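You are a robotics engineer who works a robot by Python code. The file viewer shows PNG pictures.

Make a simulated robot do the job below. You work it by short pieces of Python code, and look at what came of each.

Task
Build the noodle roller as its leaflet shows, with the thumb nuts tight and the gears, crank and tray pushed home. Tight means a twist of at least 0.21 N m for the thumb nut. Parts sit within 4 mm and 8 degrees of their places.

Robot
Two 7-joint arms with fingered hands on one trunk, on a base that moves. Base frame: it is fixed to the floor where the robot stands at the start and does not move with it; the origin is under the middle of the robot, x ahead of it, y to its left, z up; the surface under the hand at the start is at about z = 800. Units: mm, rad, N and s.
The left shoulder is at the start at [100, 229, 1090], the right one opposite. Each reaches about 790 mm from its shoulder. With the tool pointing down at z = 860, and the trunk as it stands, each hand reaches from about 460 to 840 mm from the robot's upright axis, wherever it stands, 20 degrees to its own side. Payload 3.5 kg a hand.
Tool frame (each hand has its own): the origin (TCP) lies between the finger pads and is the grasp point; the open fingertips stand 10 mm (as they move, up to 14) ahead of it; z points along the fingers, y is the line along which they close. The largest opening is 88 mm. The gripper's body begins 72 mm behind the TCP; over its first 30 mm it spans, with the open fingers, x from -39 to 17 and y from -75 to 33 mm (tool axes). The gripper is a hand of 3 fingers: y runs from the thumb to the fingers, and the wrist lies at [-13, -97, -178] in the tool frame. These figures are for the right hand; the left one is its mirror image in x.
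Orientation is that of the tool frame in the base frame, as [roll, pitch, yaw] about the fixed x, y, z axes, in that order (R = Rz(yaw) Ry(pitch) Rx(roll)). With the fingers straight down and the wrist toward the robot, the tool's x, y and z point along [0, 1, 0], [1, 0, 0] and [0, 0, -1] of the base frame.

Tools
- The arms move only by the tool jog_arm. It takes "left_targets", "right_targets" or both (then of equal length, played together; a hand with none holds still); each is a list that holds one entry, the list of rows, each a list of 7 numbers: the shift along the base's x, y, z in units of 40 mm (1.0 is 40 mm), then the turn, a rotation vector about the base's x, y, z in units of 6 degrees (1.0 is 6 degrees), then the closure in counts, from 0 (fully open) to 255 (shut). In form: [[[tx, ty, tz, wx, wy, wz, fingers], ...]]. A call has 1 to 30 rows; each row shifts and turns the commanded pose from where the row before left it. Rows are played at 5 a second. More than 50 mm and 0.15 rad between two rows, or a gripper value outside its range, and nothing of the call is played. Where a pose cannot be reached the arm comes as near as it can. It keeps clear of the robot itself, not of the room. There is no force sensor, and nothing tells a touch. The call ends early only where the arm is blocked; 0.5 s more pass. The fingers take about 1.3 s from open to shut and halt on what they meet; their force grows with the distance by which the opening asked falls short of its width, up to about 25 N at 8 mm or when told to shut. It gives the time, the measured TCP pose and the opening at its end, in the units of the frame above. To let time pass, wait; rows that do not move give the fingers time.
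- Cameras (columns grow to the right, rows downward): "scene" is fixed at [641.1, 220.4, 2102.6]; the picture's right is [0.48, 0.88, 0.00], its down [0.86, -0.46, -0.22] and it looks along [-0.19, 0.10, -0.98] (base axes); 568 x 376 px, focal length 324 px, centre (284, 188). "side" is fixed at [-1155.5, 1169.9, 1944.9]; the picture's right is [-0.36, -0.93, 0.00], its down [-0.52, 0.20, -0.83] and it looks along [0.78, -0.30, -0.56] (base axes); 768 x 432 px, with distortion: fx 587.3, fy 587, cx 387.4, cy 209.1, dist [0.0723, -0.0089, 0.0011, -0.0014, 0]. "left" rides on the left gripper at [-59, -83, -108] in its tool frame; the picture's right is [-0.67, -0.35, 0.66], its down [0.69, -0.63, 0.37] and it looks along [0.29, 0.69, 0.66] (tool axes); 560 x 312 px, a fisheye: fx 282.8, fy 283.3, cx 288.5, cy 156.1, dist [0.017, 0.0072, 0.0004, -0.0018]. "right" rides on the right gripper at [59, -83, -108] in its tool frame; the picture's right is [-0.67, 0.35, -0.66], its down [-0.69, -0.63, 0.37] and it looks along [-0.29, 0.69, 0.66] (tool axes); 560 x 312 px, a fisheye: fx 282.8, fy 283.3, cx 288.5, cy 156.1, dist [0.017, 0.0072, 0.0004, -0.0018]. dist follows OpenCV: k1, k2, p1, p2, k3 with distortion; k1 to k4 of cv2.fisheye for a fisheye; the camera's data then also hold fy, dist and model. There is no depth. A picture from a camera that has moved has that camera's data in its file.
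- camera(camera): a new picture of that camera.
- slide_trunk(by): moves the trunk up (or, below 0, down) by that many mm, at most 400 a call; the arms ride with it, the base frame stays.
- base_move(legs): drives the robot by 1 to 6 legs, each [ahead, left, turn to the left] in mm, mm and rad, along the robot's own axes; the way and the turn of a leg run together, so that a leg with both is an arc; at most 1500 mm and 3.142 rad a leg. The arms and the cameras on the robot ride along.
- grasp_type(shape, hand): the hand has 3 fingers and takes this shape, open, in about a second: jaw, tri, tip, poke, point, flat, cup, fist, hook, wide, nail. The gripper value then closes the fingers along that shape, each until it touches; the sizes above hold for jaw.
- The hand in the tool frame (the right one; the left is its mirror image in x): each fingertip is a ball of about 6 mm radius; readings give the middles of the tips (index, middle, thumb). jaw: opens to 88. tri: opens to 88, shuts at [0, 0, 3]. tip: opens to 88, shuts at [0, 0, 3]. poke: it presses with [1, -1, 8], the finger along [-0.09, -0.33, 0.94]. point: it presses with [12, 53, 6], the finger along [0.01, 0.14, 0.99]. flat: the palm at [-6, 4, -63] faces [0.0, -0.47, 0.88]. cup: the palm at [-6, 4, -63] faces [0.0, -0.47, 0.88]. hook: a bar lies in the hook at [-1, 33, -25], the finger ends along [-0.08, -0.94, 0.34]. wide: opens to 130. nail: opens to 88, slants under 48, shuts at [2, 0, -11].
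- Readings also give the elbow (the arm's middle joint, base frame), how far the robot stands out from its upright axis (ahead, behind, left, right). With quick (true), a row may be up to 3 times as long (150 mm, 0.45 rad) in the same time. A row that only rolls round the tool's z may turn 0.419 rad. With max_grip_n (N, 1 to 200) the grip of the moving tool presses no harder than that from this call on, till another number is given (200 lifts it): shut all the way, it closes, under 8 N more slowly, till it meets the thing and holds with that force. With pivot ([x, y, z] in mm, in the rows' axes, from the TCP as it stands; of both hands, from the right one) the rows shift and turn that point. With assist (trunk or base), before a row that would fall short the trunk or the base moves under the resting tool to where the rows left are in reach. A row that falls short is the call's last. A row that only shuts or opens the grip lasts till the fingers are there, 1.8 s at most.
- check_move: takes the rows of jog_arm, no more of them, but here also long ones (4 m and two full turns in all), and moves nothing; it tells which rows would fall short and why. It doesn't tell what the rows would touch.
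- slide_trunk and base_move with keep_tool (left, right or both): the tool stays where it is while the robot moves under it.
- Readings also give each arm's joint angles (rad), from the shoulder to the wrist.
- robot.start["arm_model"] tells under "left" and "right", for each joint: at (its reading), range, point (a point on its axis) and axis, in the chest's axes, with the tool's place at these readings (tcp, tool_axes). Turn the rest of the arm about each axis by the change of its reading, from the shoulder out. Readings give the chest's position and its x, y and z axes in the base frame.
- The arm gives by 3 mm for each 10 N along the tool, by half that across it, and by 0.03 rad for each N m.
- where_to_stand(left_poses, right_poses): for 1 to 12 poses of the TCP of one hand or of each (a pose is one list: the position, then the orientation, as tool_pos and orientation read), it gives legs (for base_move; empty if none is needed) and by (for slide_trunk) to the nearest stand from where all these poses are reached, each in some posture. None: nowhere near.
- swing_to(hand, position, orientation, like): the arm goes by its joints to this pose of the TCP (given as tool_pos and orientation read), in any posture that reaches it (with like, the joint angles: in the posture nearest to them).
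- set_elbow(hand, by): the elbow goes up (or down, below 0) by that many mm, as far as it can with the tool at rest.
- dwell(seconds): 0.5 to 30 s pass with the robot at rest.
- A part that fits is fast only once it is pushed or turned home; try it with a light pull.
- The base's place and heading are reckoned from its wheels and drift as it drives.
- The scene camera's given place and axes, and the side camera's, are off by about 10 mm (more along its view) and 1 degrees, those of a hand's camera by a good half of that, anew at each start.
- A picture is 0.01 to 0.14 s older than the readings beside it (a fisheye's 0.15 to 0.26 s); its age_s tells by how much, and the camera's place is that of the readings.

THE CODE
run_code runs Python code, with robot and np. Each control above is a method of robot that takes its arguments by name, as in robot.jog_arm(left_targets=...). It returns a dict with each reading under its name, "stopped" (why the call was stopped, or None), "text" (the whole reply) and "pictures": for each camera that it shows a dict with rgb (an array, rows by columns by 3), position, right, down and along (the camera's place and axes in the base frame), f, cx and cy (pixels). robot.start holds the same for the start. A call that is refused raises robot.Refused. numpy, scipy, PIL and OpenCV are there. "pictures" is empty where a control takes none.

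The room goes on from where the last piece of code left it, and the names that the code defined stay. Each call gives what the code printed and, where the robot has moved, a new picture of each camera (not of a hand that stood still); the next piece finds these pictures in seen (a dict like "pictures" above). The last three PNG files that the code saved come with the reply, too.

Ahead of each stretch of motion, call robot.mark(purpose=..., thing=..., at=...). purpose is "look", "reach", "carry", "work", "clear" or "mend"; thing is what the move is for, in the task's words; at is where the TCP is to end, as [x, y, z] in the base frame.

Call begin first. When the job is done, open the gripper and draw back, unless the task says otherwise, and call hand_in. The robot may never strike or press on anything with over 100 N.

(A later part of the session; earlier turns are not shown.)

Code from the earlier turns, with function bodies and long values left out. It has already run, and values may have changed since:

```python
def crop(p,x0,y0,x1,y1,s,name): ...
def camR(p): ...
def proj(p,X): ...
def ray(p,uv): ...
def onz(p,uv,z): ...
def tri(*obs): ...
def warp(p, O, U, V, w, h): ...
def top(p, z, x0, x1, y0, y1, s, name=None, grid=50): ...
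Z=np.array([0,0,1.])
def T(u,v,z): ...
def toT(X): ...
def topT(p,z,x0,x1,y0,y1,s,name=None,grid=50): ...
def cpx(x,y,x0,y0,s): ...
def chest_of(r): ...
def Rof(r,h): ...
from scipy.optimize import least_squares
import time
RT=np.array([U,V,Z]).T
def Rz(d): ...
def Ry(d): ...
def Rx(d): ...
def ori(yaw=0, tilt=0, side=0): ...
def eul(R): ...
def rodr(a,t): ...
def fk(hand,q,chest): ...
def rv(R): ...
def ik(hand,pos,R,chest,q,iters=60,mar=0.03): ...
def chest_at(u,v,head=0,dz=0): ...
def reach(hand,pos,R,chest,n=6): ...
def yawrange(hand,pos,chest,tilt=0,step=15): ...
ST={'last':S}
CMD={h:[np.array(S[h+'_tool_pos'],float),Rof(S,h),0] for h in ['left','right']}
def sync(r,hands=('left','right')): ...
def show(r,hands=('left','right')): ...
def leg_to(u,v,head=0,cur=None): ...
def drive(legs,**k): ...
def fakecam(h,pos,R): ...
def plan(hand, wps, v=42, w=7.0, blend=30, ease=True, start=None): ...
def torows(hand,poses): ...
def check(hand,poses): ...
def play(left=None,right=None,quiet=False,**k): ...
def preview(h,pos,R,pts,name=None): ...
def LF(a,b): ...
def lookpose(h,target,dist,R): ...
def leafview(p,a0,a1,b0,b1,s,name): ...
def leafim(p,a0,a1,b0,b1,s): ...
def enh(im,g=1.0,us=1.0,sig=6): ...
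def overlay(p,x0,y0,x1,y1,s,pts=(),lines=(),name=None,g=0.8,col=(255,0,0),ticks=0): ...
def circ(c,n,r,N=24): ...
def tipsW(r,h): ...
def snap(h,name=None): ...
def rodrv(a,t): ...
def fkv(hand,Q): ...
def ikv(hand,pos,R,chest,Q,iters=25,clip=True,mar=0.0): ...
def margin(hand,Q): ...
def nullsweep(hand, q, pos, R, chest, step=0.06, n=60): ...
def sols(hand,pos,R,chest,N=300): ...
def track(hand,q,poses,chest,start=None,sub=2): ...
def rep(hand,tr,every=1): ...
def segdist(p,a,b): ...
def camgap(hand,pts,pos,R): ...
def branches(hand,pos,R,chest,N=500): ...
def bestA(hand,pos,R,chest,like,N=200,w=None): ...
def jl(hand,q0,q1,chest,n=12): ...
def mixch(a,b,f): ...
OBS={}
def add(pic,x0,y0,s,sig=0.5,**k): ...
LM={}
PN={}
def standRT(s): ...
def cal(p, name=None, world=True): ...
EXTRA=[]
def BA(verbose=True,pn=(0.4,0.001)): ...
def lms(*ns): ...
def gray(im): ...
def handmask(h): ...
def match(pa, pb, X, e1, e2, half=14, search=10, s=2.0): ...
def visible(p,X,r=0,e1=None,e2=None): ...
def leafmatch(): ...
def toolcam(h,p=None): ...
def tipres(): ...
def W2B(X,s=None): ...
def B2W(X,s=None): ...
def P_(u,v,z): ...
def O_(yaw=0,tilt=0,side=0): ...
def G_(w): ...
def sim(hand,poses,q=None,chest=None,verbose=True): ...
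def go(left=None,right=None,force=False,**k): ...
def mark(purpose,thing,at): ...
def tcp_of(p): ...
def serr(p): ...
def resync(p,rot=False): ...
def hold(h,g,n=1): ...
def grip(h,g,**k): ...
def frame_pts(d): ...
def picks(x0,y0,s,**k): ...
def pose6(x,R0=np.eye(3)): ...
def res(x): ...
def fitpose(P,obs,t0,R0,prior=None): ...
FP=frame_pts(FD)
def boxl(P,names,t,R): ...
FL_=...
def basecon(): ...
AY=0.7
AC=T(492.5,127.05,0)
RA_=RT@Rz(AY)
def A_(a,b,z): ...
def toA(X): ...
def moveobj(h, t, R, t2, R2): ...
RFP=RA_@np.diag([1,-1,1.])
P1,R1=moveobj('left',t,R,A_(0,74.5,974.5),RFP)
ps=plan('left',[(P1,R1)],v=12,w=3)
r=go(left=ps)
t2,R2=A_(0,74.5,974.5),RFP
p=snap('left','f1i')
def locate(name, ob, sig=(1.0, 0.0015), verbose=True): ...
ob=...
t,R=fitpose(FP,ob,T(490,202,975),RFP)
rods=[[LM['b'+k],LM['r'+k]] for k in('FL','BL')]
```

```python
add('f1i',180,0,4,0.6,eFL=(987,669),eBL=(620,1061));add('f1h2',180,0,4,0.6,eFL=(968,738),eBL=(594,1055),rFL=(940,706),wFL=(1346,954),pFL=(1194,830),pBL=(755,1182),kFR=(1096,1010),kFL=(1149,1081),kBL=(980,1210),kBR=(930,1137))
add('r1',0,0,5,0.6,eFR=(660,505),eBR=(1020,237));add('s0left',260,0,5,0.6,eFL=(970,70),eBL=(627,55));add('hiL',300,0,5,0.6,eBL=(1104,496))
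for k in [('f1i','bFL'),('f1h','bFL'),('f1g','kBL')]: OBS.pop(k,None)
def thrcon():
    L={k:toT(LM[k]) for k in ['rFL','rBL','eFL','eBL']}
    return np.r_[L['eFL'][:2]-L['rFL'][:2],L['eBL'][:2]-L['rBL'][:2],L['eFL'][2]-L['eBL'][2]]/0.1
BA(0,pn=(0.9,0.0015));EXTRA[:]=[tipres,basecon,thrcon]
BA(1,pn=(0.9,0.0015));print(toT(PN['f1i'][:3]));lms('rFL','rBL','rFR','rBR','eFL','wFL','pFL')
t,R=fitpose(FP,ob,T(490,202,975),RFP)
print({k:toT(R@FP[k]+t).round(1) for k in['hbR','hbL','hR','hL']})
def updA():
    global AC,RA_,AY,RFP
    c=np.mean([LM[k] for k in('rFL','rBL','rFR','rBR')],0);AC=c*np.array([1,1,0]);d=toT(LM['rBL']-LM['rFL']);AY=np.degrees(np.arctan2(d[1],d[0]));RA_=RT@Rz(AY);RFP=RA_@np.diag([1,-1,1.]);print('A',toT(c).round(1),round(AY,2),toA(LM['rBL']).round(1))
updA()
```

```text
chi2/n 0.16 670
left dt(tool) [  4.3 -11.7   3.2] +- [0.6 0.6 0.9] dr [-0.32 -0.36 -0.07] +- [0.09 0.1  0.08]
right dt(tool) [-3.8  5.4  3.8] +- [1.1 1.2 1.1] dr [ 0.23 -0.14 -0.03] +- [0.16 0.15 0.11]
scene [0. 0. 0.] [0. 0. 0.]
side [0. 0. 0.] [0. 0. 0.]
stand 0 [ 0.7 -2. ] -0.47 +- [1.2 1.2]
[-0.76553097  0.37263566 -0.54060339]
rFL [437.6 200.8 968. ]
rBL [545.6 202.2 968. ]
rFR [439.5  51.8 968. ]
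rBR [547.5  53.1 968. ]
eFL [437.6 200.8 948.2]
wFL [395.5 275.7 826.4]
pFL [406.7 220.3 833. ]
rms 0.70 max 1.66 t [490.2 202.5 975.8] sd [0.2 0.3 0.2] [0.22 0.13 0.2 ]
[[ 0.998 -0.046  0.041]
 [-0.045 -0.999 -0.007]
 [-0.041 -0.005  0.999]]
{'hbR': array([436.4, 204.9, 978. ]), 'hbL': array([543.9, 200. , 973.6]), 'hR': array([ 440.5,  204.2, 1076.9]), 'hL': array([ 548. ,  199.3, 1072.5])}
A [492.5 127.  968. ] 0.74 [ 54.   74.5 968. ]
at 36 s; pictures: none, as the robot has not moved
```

```python
def rest(h,name):
    # picture once the sway has died out
    time.sleep(0.6);p=snap(h,name);serr(p);return p
t2,R2=A_(0.4,74.7,972.5),RFP
P1,R1=moveobj('left',t,R,t2,R2)
r=go(left=plan('left',[(P1,R1)],v=4,w=1.5));print(r['left_fingertips'])
rest('left','f1j')
rods=[[LM['b'+k],LM['r'+k]] for k in('FL','BL')]
overlay(cal('f1j'),180,0,560,312,4,{k:LM[k] for k in ['wFL','pFL','pBL','kFR','kFL','kBL','kBR','n1','wFR','eFL','eBL']},[boxl(FP,l,t2,R2) for l in FL_]+[circ(R2@FP[k]+t2,R2[:,2],4.5) for k in['hR','hL']],name='a.png',g=0.7)
```

```text
left ok rows 4 min margin 0.69 j5 row 0 err 0.0 camgap 93 max dq 0.03 elbow zmin 1084 end elb [ 361.  546. 1084.] q [ 1.71  0.63 -0.8   1.5   2.09 -1.53  0.07]
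t 37.0 stopped None base [-128.2, 231.6, 0.318] chest [-82.0, 246.3, 1068.0]
left T [ 489.8  202.5 1038.4] err [-0.2  0.5 -1.4] rot err [ 0.18  0.17 -0.  ] w 14.2 elb [ 359.  548. 1088.] q [ 1.71  0.63 -0.8   1.51  2.09 -1.54  0.08]
[[-5.2, 14.3, 2.9], [9.5, 15.7, 2.7], [-0.3, -12.8, 3.1]]
left settled [ 491.1  203.3 1039.6] err [ 1.1  1.4 -0.2] [ 0.26  0.03 -0.06]
at 37 s; pictures: scene, left, side, a.png
```

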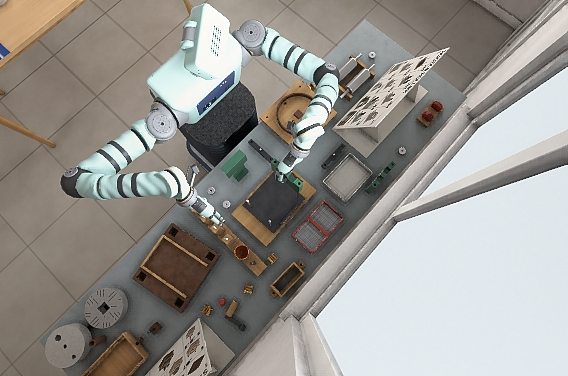

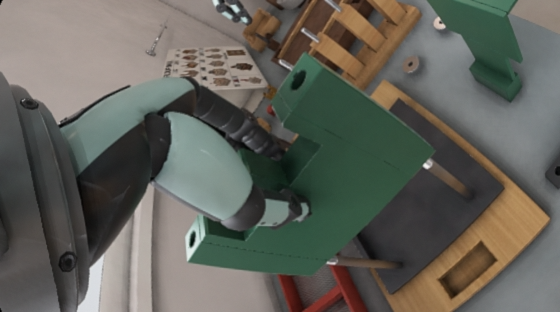

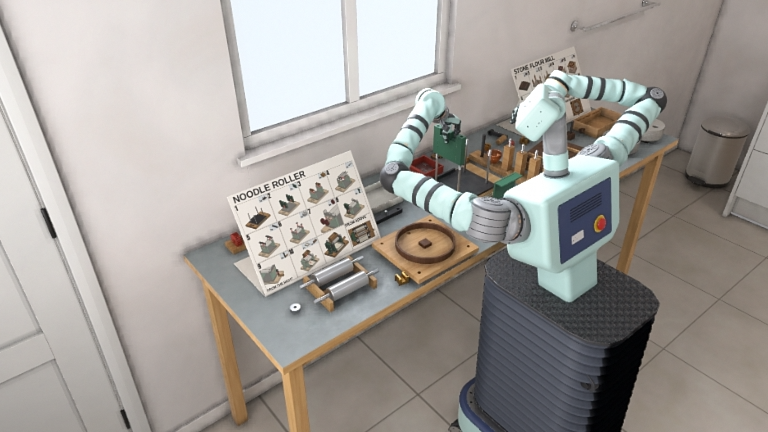

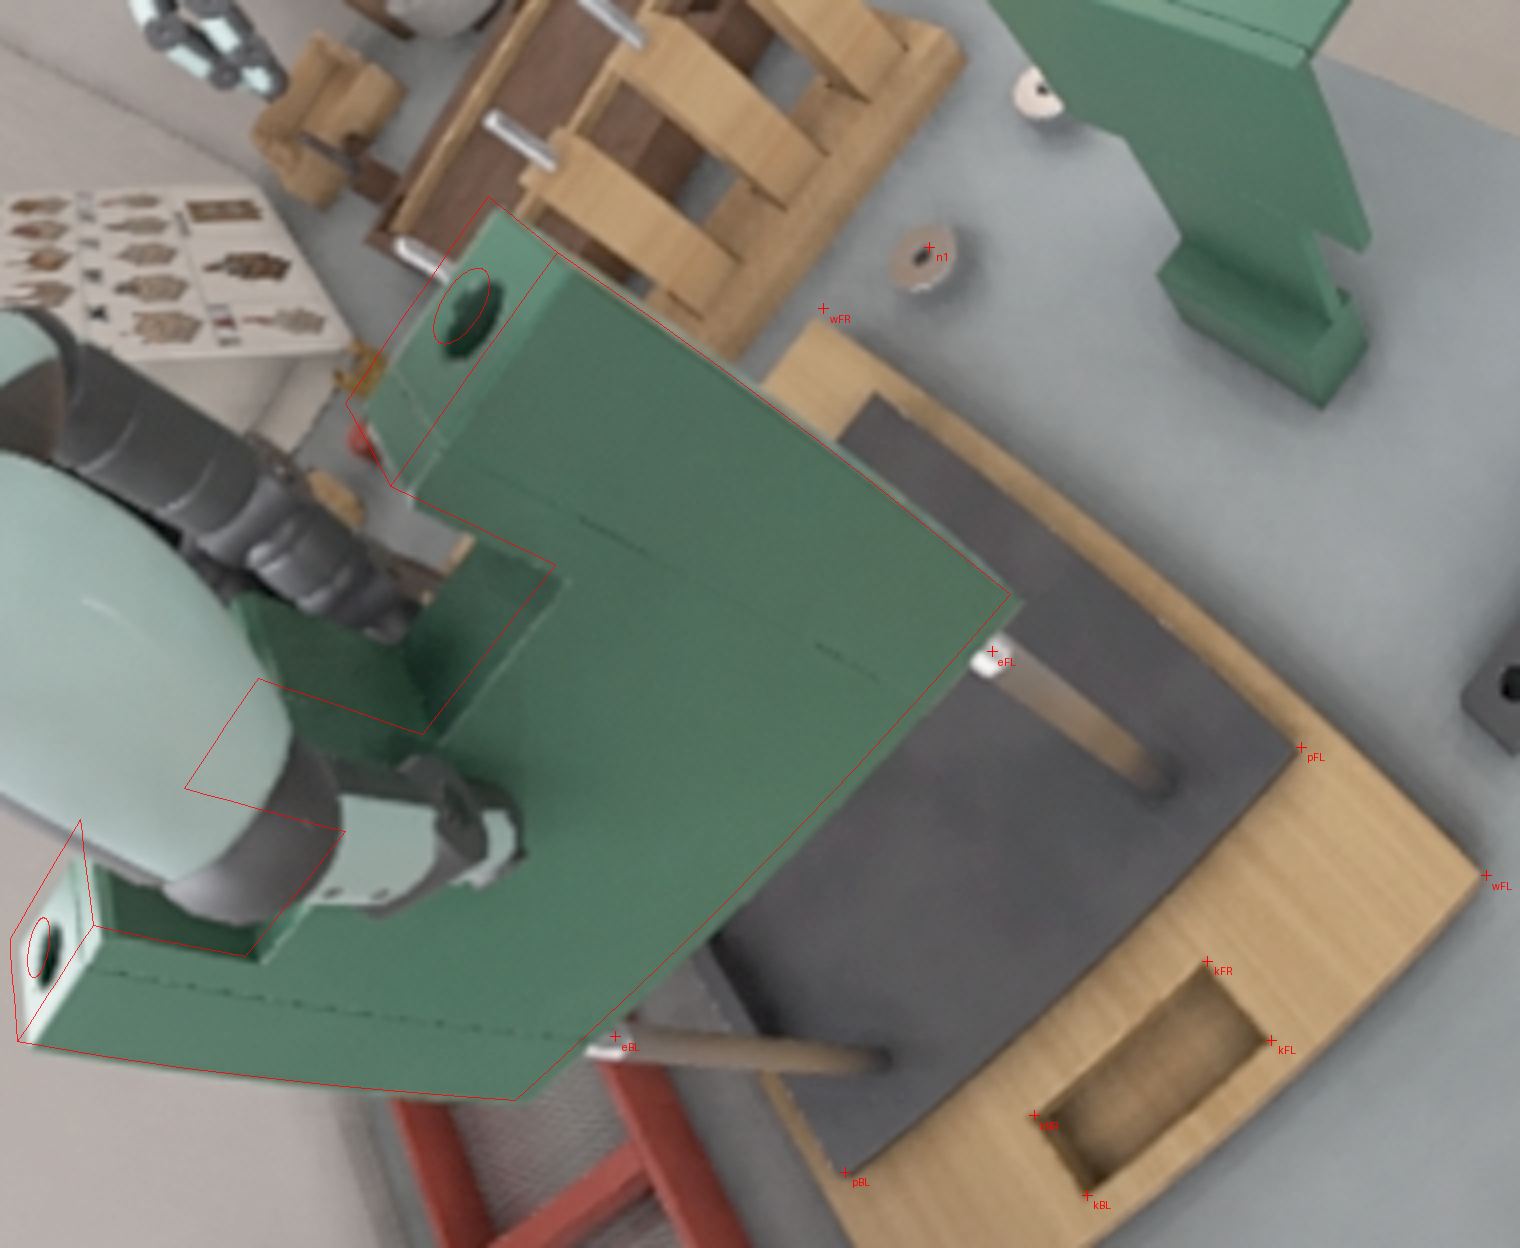

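```python
add('f1j',180,0,4,wFL=(1483,877),wFR=(816,318),pFL=(1297,748),pBL=(845,1175),kFR=(1206,962),kFL=(1270,1040),kBL=(1089,1194),kBR=(1034,1115),n1=(922,257),eFL=(991,656),eBL=(614,1043))
BA(0,pn=(0.9,0.0015));updA();print(toT(PN['f1j'][:3]))
ob={'f1j':picks(180,0,4,tFR=(571,265),tBR=(501,209),hR=(474,320),tiFR=(413,497),soFR=(571,582),siFR=(440,745),bFR=(1024,603),bFL=(522,1103),tFL=(29,1047),hL=(47,957),tiFL=(103,933),soFL=(261,963))}
t,R=fitpose(FP,ob,T(490,202,975),RFP)
print({k:toA(R@FP[k]+t).round(1) for k in['hbR','hbL','hR','hL']})
```

```text
A [492.8 126.9 967.8] 0.81 [ 54.1  74.5 967.8]
[-0.43089149  0.10380774  0.55854603]
rms 0.70 max 1.85 t [491.  202.9 971.3] sd [0.3 0.3 0.2] [0.22 0.13 0.21]
[[ 1.     0.002  0.004]
 [ 0.002 -1.    -0.003]
 [-0.004 -0.003  1.   ]]
{'hbR': array([-54.6,  76.7, 971.5]), 'hbL': array([ 53.1,  75.4, 971.1]), 'hR': array([ -54.2,   76.3, 1070.5]), 'hL': array([  53.5,   75.1, 1070.1])}
at 37 s; pictures: none, as the robot has not moved
```

```python
P1,R1=moveobj('left',t,R,A_(0,74.5,970),RFP)
ps=plan('left',[(P1,R1)],v=3)+plan('left',[(P1-Z*14,R1)],v=3.5,start=[P1,R1,255],ease=False)
r=go(left=ps);print(r['left_fingertips'])
rest('left','f1k')
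t2,R2=A_(0,74.5,956),RFP
overlay(cal('f1k'),180,0,560,312,4,{k:LM[k] for k in ['wFL','pFL','pBL','kFR','kFL','kBL','kBR','n1','wFR','eFL','eBL']},[boxl(FP,l,t2,R2) for l in FL_]+[circ(R2@FP[k]+t2,R2[:,2],4.5) for k in['hR','hL']],name='a.png',g=0.7)
```

```text
left ok rows 5 min margin 0.79 j5 row 0 err 0.0 camgap 96 max dq 0.02 elbow zmin 1074 end elb [ 361.  549. 1074.] q [ 1.67  0.62 -0.81  1.53  2.04 -1.5   0.07]
t 38.3 stopped None base [-128.2, 231.6, 0.318] chest [-82.0, 246.4, 1068.0]
left T [ 491.1  201.5 1024. ] err [ 0.6  0.9 -0.5] rot err [0.09 0.04 0.14] w 15.2 elb [ 358.  554. 1075.] q [ 1.68  0.63 -0.81  1.54  2.04 -1.5   0.09]
[[-5.2, 14.3, 2.9], [9.5, 15.7, 2.7], [-0.7, -13.3, 2.0]]
left settled [ 490.4  201.9 1024.6] err [-0.1  1.3  0.1] [ 0.03 -0.    0.13]
at 38 s; pictures: scene, left, side, a.png
```

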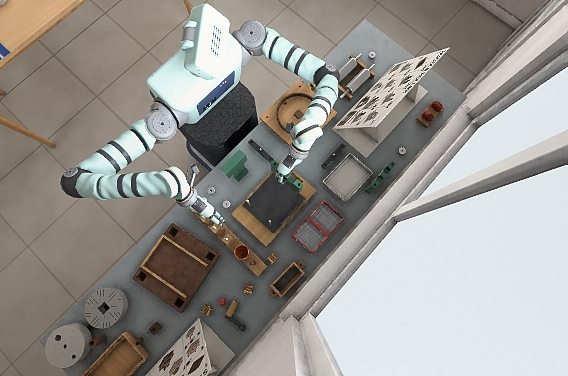

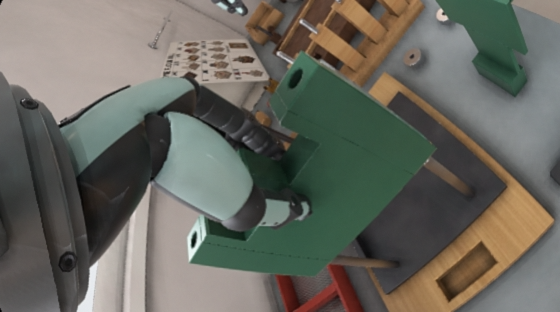

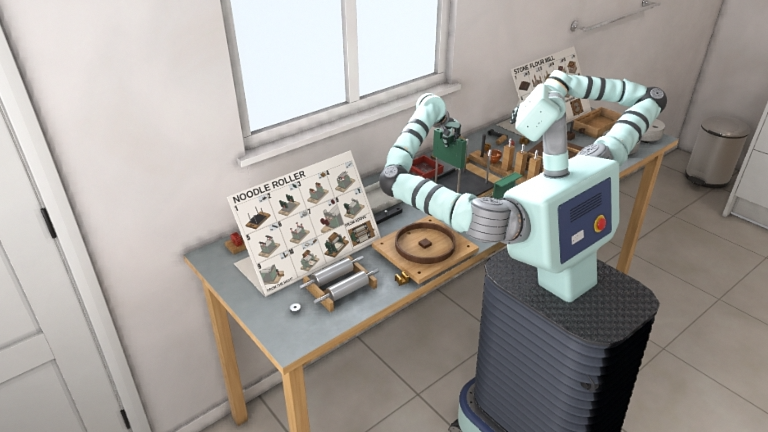

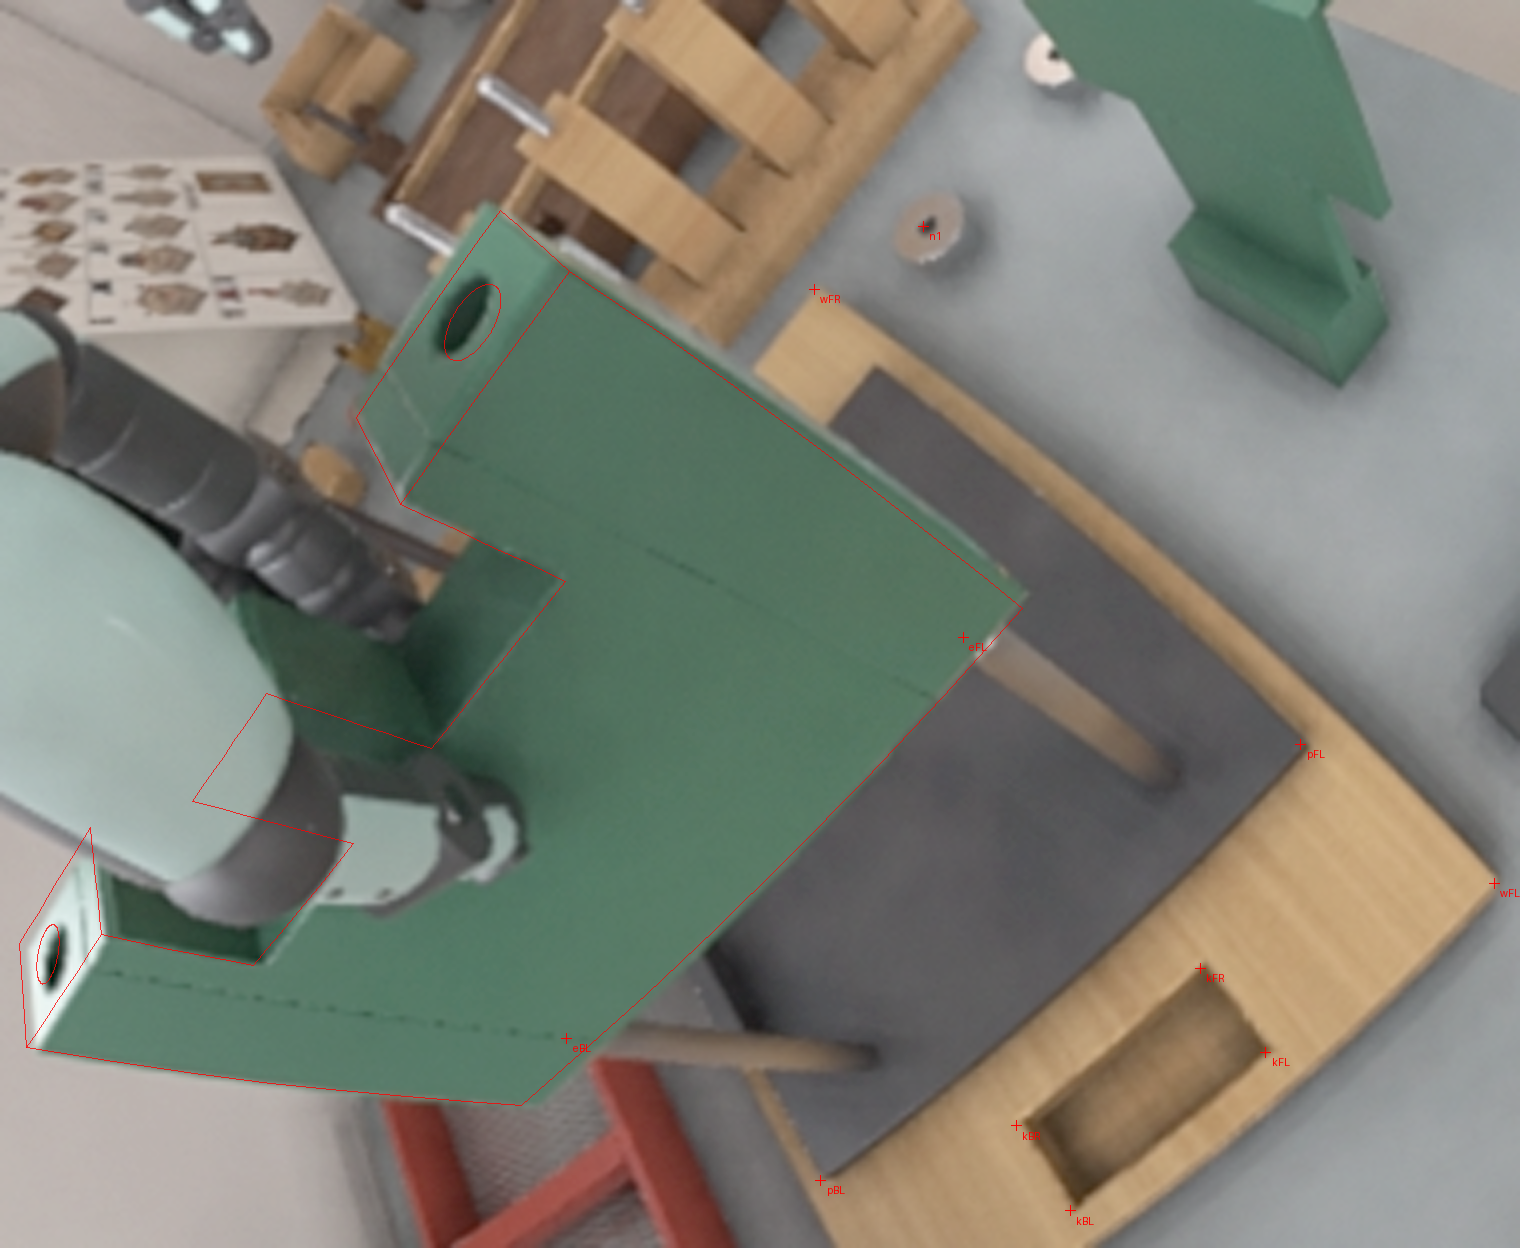

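```python
P1,R1=CMD['left'][:2]
ps=plan('left',[(P1-Z*115,R1)],v=18)+plan('left',[(P1-Z*123.5,R1)],v=4.5,start=[P1-Z*115,R1,255],ease=False)
r=go(left=ps);print(r['left_fingertips'])
rest('left','f1l')
t2,R2=A_(0,74.5,833),RFP
overlay(cal('f1l'),180,0,560,312,4,{k:LM[k] for k in ['wFL','pFL','pBL','kFR','kFL','kBL','kBR','n1','wFR','rFL','rBL']},[boxl(FP,l,t2,R2) for l in FL_]+[circ(R2@FP[k]+t2,R2[:,2],4.5) for k in['hR','hL']],name='a.png',g=0.7)
```

```text
left ok rows 10 min margin 0.84 j5 row 0 err 0.0 camgap 97 max dq 0.04 elbow zmin 993 end elb [347. 559. 993.] q [ 1.42  0.58 -0.86  1.6   1.79 -1.34 -0.05]
t 40.6 stopped None base [-128.2, 231.6, 0.318] chest [-84.2, 246.3, 1068.4]
left T [490.7 201.4 903. ] err [0.2 0.8 2. ] rot err [-0.02 -0.08  0.18] w 15.3 elb [347. 562. 996.] q [ 1.43  0.59 -0.87  1.61  1.79 -1.33 -0.03]
[[-3.9, 13.0, 3.4], [9.2, 14.5, 2.6], [-0.3, -14.2, 1.9]]
left settled [490.5 201.8 902.7] err [0.1 1.2 1.7] [ 0.01 -0.19  0.2 ]
at 41 s; pictures: scene, left, side, a.png
```

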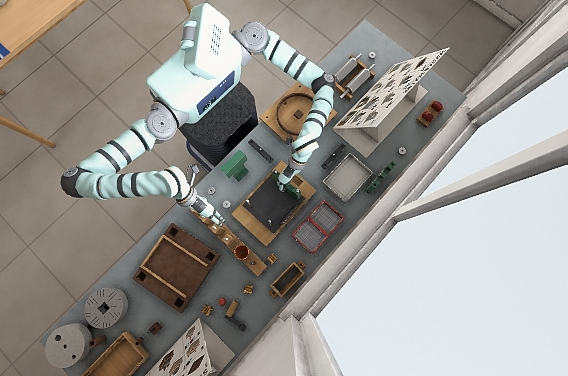

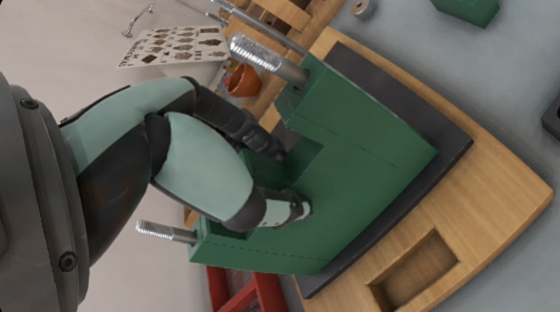

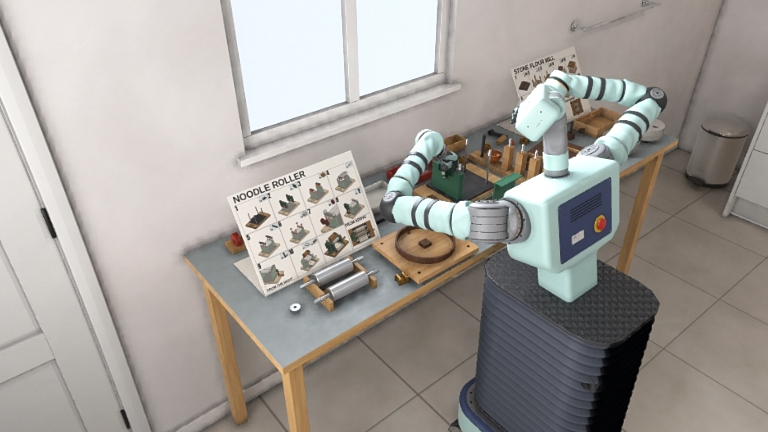

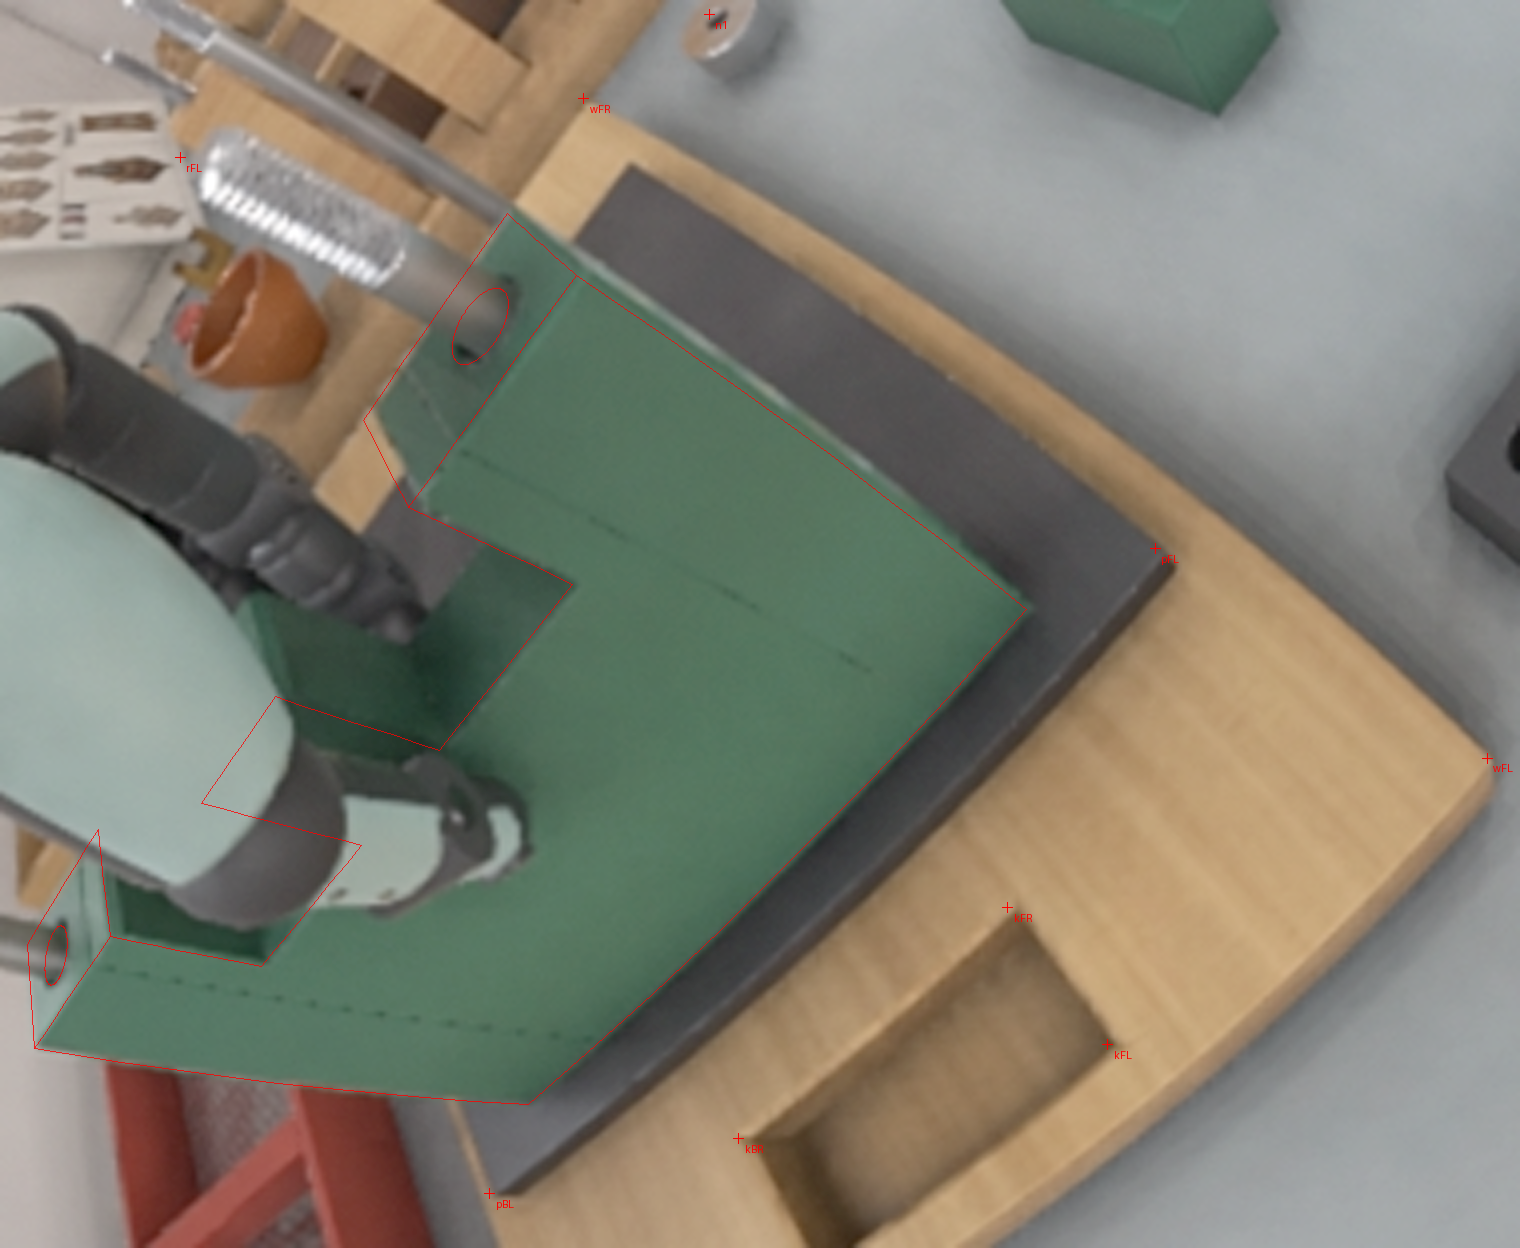

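```python
add('f1l',180,0,4,0.8,rFL=(222,163),eFL=(385,258),pFL=(1169,557),pBL=(497,1190),wFL=(1494,766),wFR=(592,100),kFR=(1017,914),kFL=(1114,1043),kBR=(748,1140),n1=(718,19))
add('f1b',240,0,5,f2R=(-22,368));OBS.pop(('f1b','f2R'))
OBS[('f1b','f2R')]=(np.array([235.5,73.5]),0.7)
BA(1,pn=(0.9,0.0015));updA();lms('rFL','eFL','pFL','wFL','f2R')
print('f2L',toT(onz(cal('hiL'),OBS[('hiL','f2L')][0],899.5)),'f2R',toT(onz(cal('hiL'),OBS[('hiL','f2R')][0],899.5)),toT(onz(cal('f1a'),OBS[('f1a','f2R')][0],899.5)))
overlay(cal('r1'),300,0,480,120,6,name='a.png',ticks=20,g=1.5);overlay(cal('hiR'),160,0,360,160,6,name='b.png',ticks=20,g=1.5)
for tl in [0,8,15]:
    ps=plan('left',[(P_(491,202,1010),O_(-90)),(P_(560,330,1040),O_(-45,tl/2)),(P_(737,481,950),O_(0,tl)),(P_(737,481,867),O_(0,tl))]);sim('left',ps);print(check('left',ps).split('\n')[0])
```

```text
chi2/n 0.19 714
left dt(tool) [  4.7 -11.5   3. ] +- [0.6 0.6 0.9] dr [-0.29 -0.39 -0.05] +- [0.08 0.09 0.08]
right dt(tool) [-4.7  5.7  4.6] +- [1.1 1.1 1.1] dr [ 0.1  -0.13 -0.01] +- [0.15 0.15 0.11]
scene [0. 0. 0.] [0. 0. 0.]
side [0. 0. 0.] [0. 0. 0.]
stand 0 [ 0.3 -1.9] -0.5 +- [1.2 1.2]
f1j 11 rms 0.86 [('wFR', [1.3, -1.3]), ('n1', [1.1, -1.3])] (array([-0.6,  0.1,  0.4]), array([-0.05, -0.  ,  0.16]))
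A [493.3 126.7 966.6] 0.83 [ 54.3  74.5 966.6]
rFL [438.  200.4 966.6]
eFL [438.  200.4 947.2]
pFL [407.  220.  831.9]
wFL [395.8 275.7 825.5]
f2R [743.  427.7 898.5]
f2L [739.71712458 535.83660948 899.5       ] f2R [740.9135258  428.57627326 899.5       ] [742.31478207 428.13495338 899.5       ]
left ok rows 19 min margin 0.53 j4 row 18 err 0.0 camgap 93 max dq 0.23 elbow zmin 1013 end elb [ 358.  547. 1051.] q [ 1.63  0.61 -1.1   0.57  1.5  -1.11  0.66]
every row is in reach
left ok rows 19 min margin 0.68 j5 row 3 err 0.0 camgap 93 max dq 0.16 elbow zmin 1013 end elb [ 345.  589. 1035.] q [ 1.53  0.73 -1.06  0.86  1.26 -1.02  0.86]
every row is in reach
left ok rows 19 min margin 0.69 j5 row 2 err 0.0 camgap 93 max dq 0.16 elbow zmin 1013 end elb [ 335.  610. 1019.] q [ 1.44  0.78 -1.01  1.02  1.04 -0.96  1.  ]
every row is in reach
at 41 s; pictures: scene, side, a.png, b.png
```

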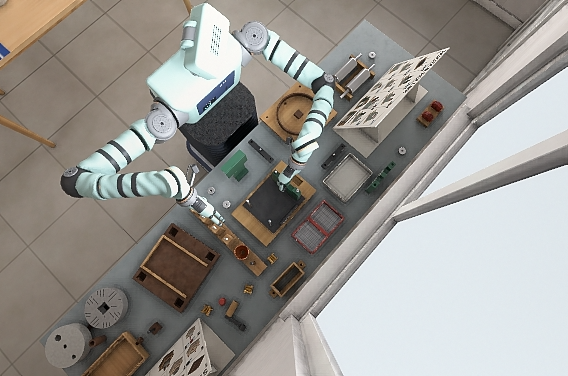

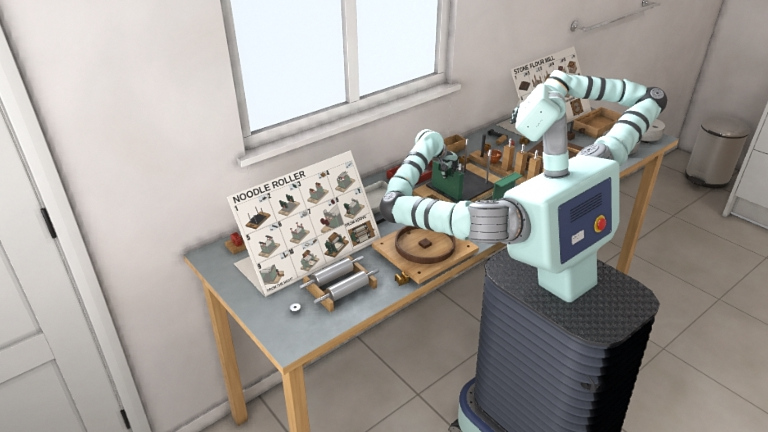

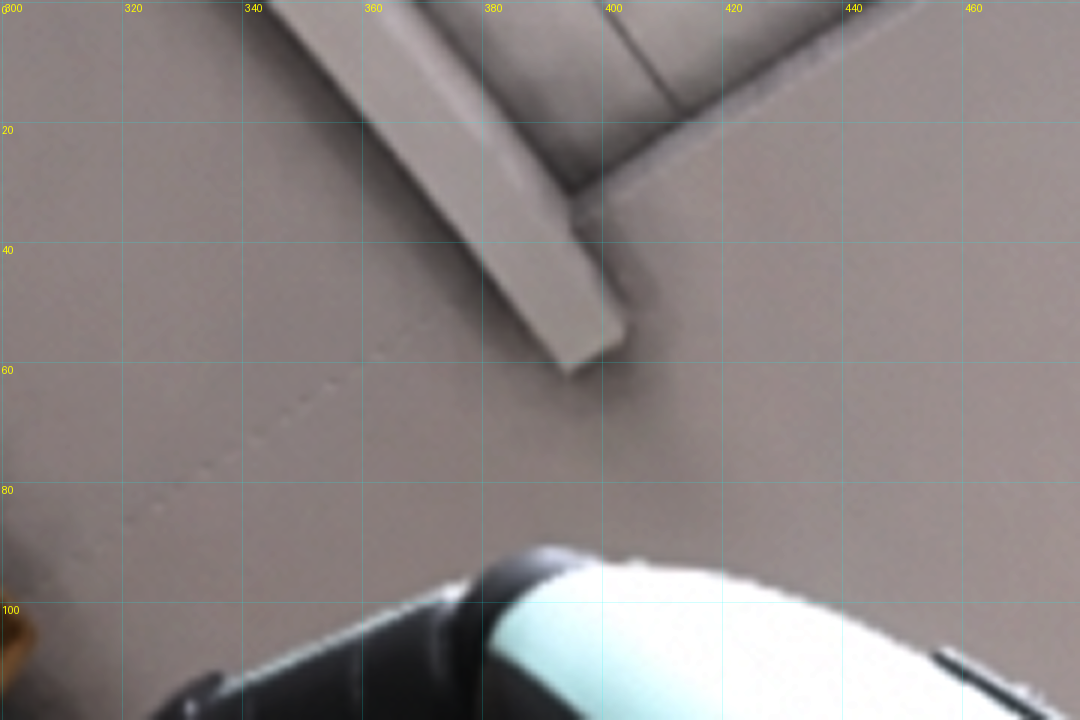

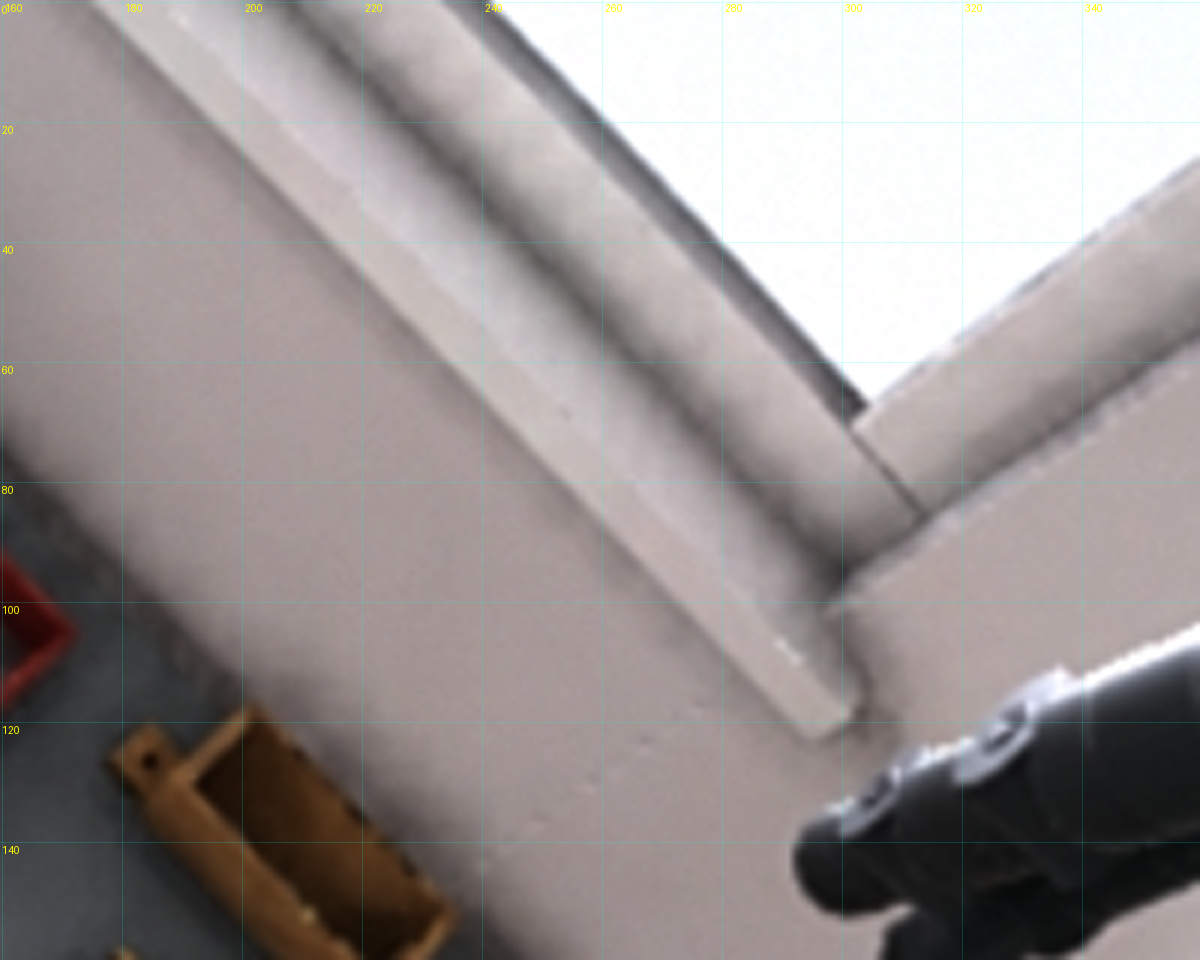

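```python
for a,b in [((568,373),(816,742)),((624,338),(853,716)),((572,228),(828,607))]:
    X,e=tri((cal('r1'),cpx(*a,300,0,6)),(cal('hiR'),cpx(*b,160,0,6)));print('sill',toT(X).round(0),e)
print('wall foot',toT(onz(cal('hiR'),cpx(120,560,160,0,6),800)),toT(onz(cal('f1a'),cpx(500,215,260,0,5),800)))
Lp=np.array([LM[k] for k in LM if k.startswith('_L')]);c=Lp.mean(0);nrm=np.linalg.svd(Lp-c)[2][2];print(toT(c),toT(nrm))
def onplane(p,uv,c,n):
    d=ray(p,uv)[0];o=p['position'];return o+d*((c-o)@n)/(d@n)
print('leaf TR',toT(onplane(cal('hiL'),cpx(163,938,300,0,5),c,nrm)),'BR',toT(LM['lBR']),'BL',toT(onplane(cal('s1left'),cpx(438,860,200,0,5),c,nrm)),'TL',toT(onplane(cal('leafA'),(232,71),c,nrm)))
overlay(cal('s0scene'),200,100,420,280,7,{k:LM[k] for k in ['wFL','wBL','wFR','wBR','rFL','rBL','rFR','rBR','n1','c1B','hL','svBL','svBR','f1R','f1L','lBR','lfoot','f2R']},name='a.png',ticks=20)
overlay(cal('s0side'),340,130,560,280,7,{k:LM[k] for k in ['wFL','wBL','wFR','wBR','rFL','rBL','rFR','rBR','n1','c1B','hL','svBL','svBR','f1R','f1L','lBR','m0BL']},name='b.png',ticks=20)
```

```text
sill [ 782. -145. 1029.] [0.2, 0.2]
sill [ 783. -145. 1049.] [0.5, 0.5]
sill [ 816. -117. 1049.] [2.0, 2.0]
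wall foot [807.81748845  95.91129127 800.        ] [815.25492351 321.43730674 800.        ]
[528.13489627 741.03003235 930.05829837] [-0.86619005  0.01290925  0.49954794]
leaf TR [ 604.83384014  525.09711976 1068.6303719 ] BR [453.07985636 528.60672207 807.85447479] BL [459.45488868 949.66553547 805.57922045] TL [ 609.80995202  947.24080102 1066.34971155]
at 41 s; pictures: a.png, b.png
```

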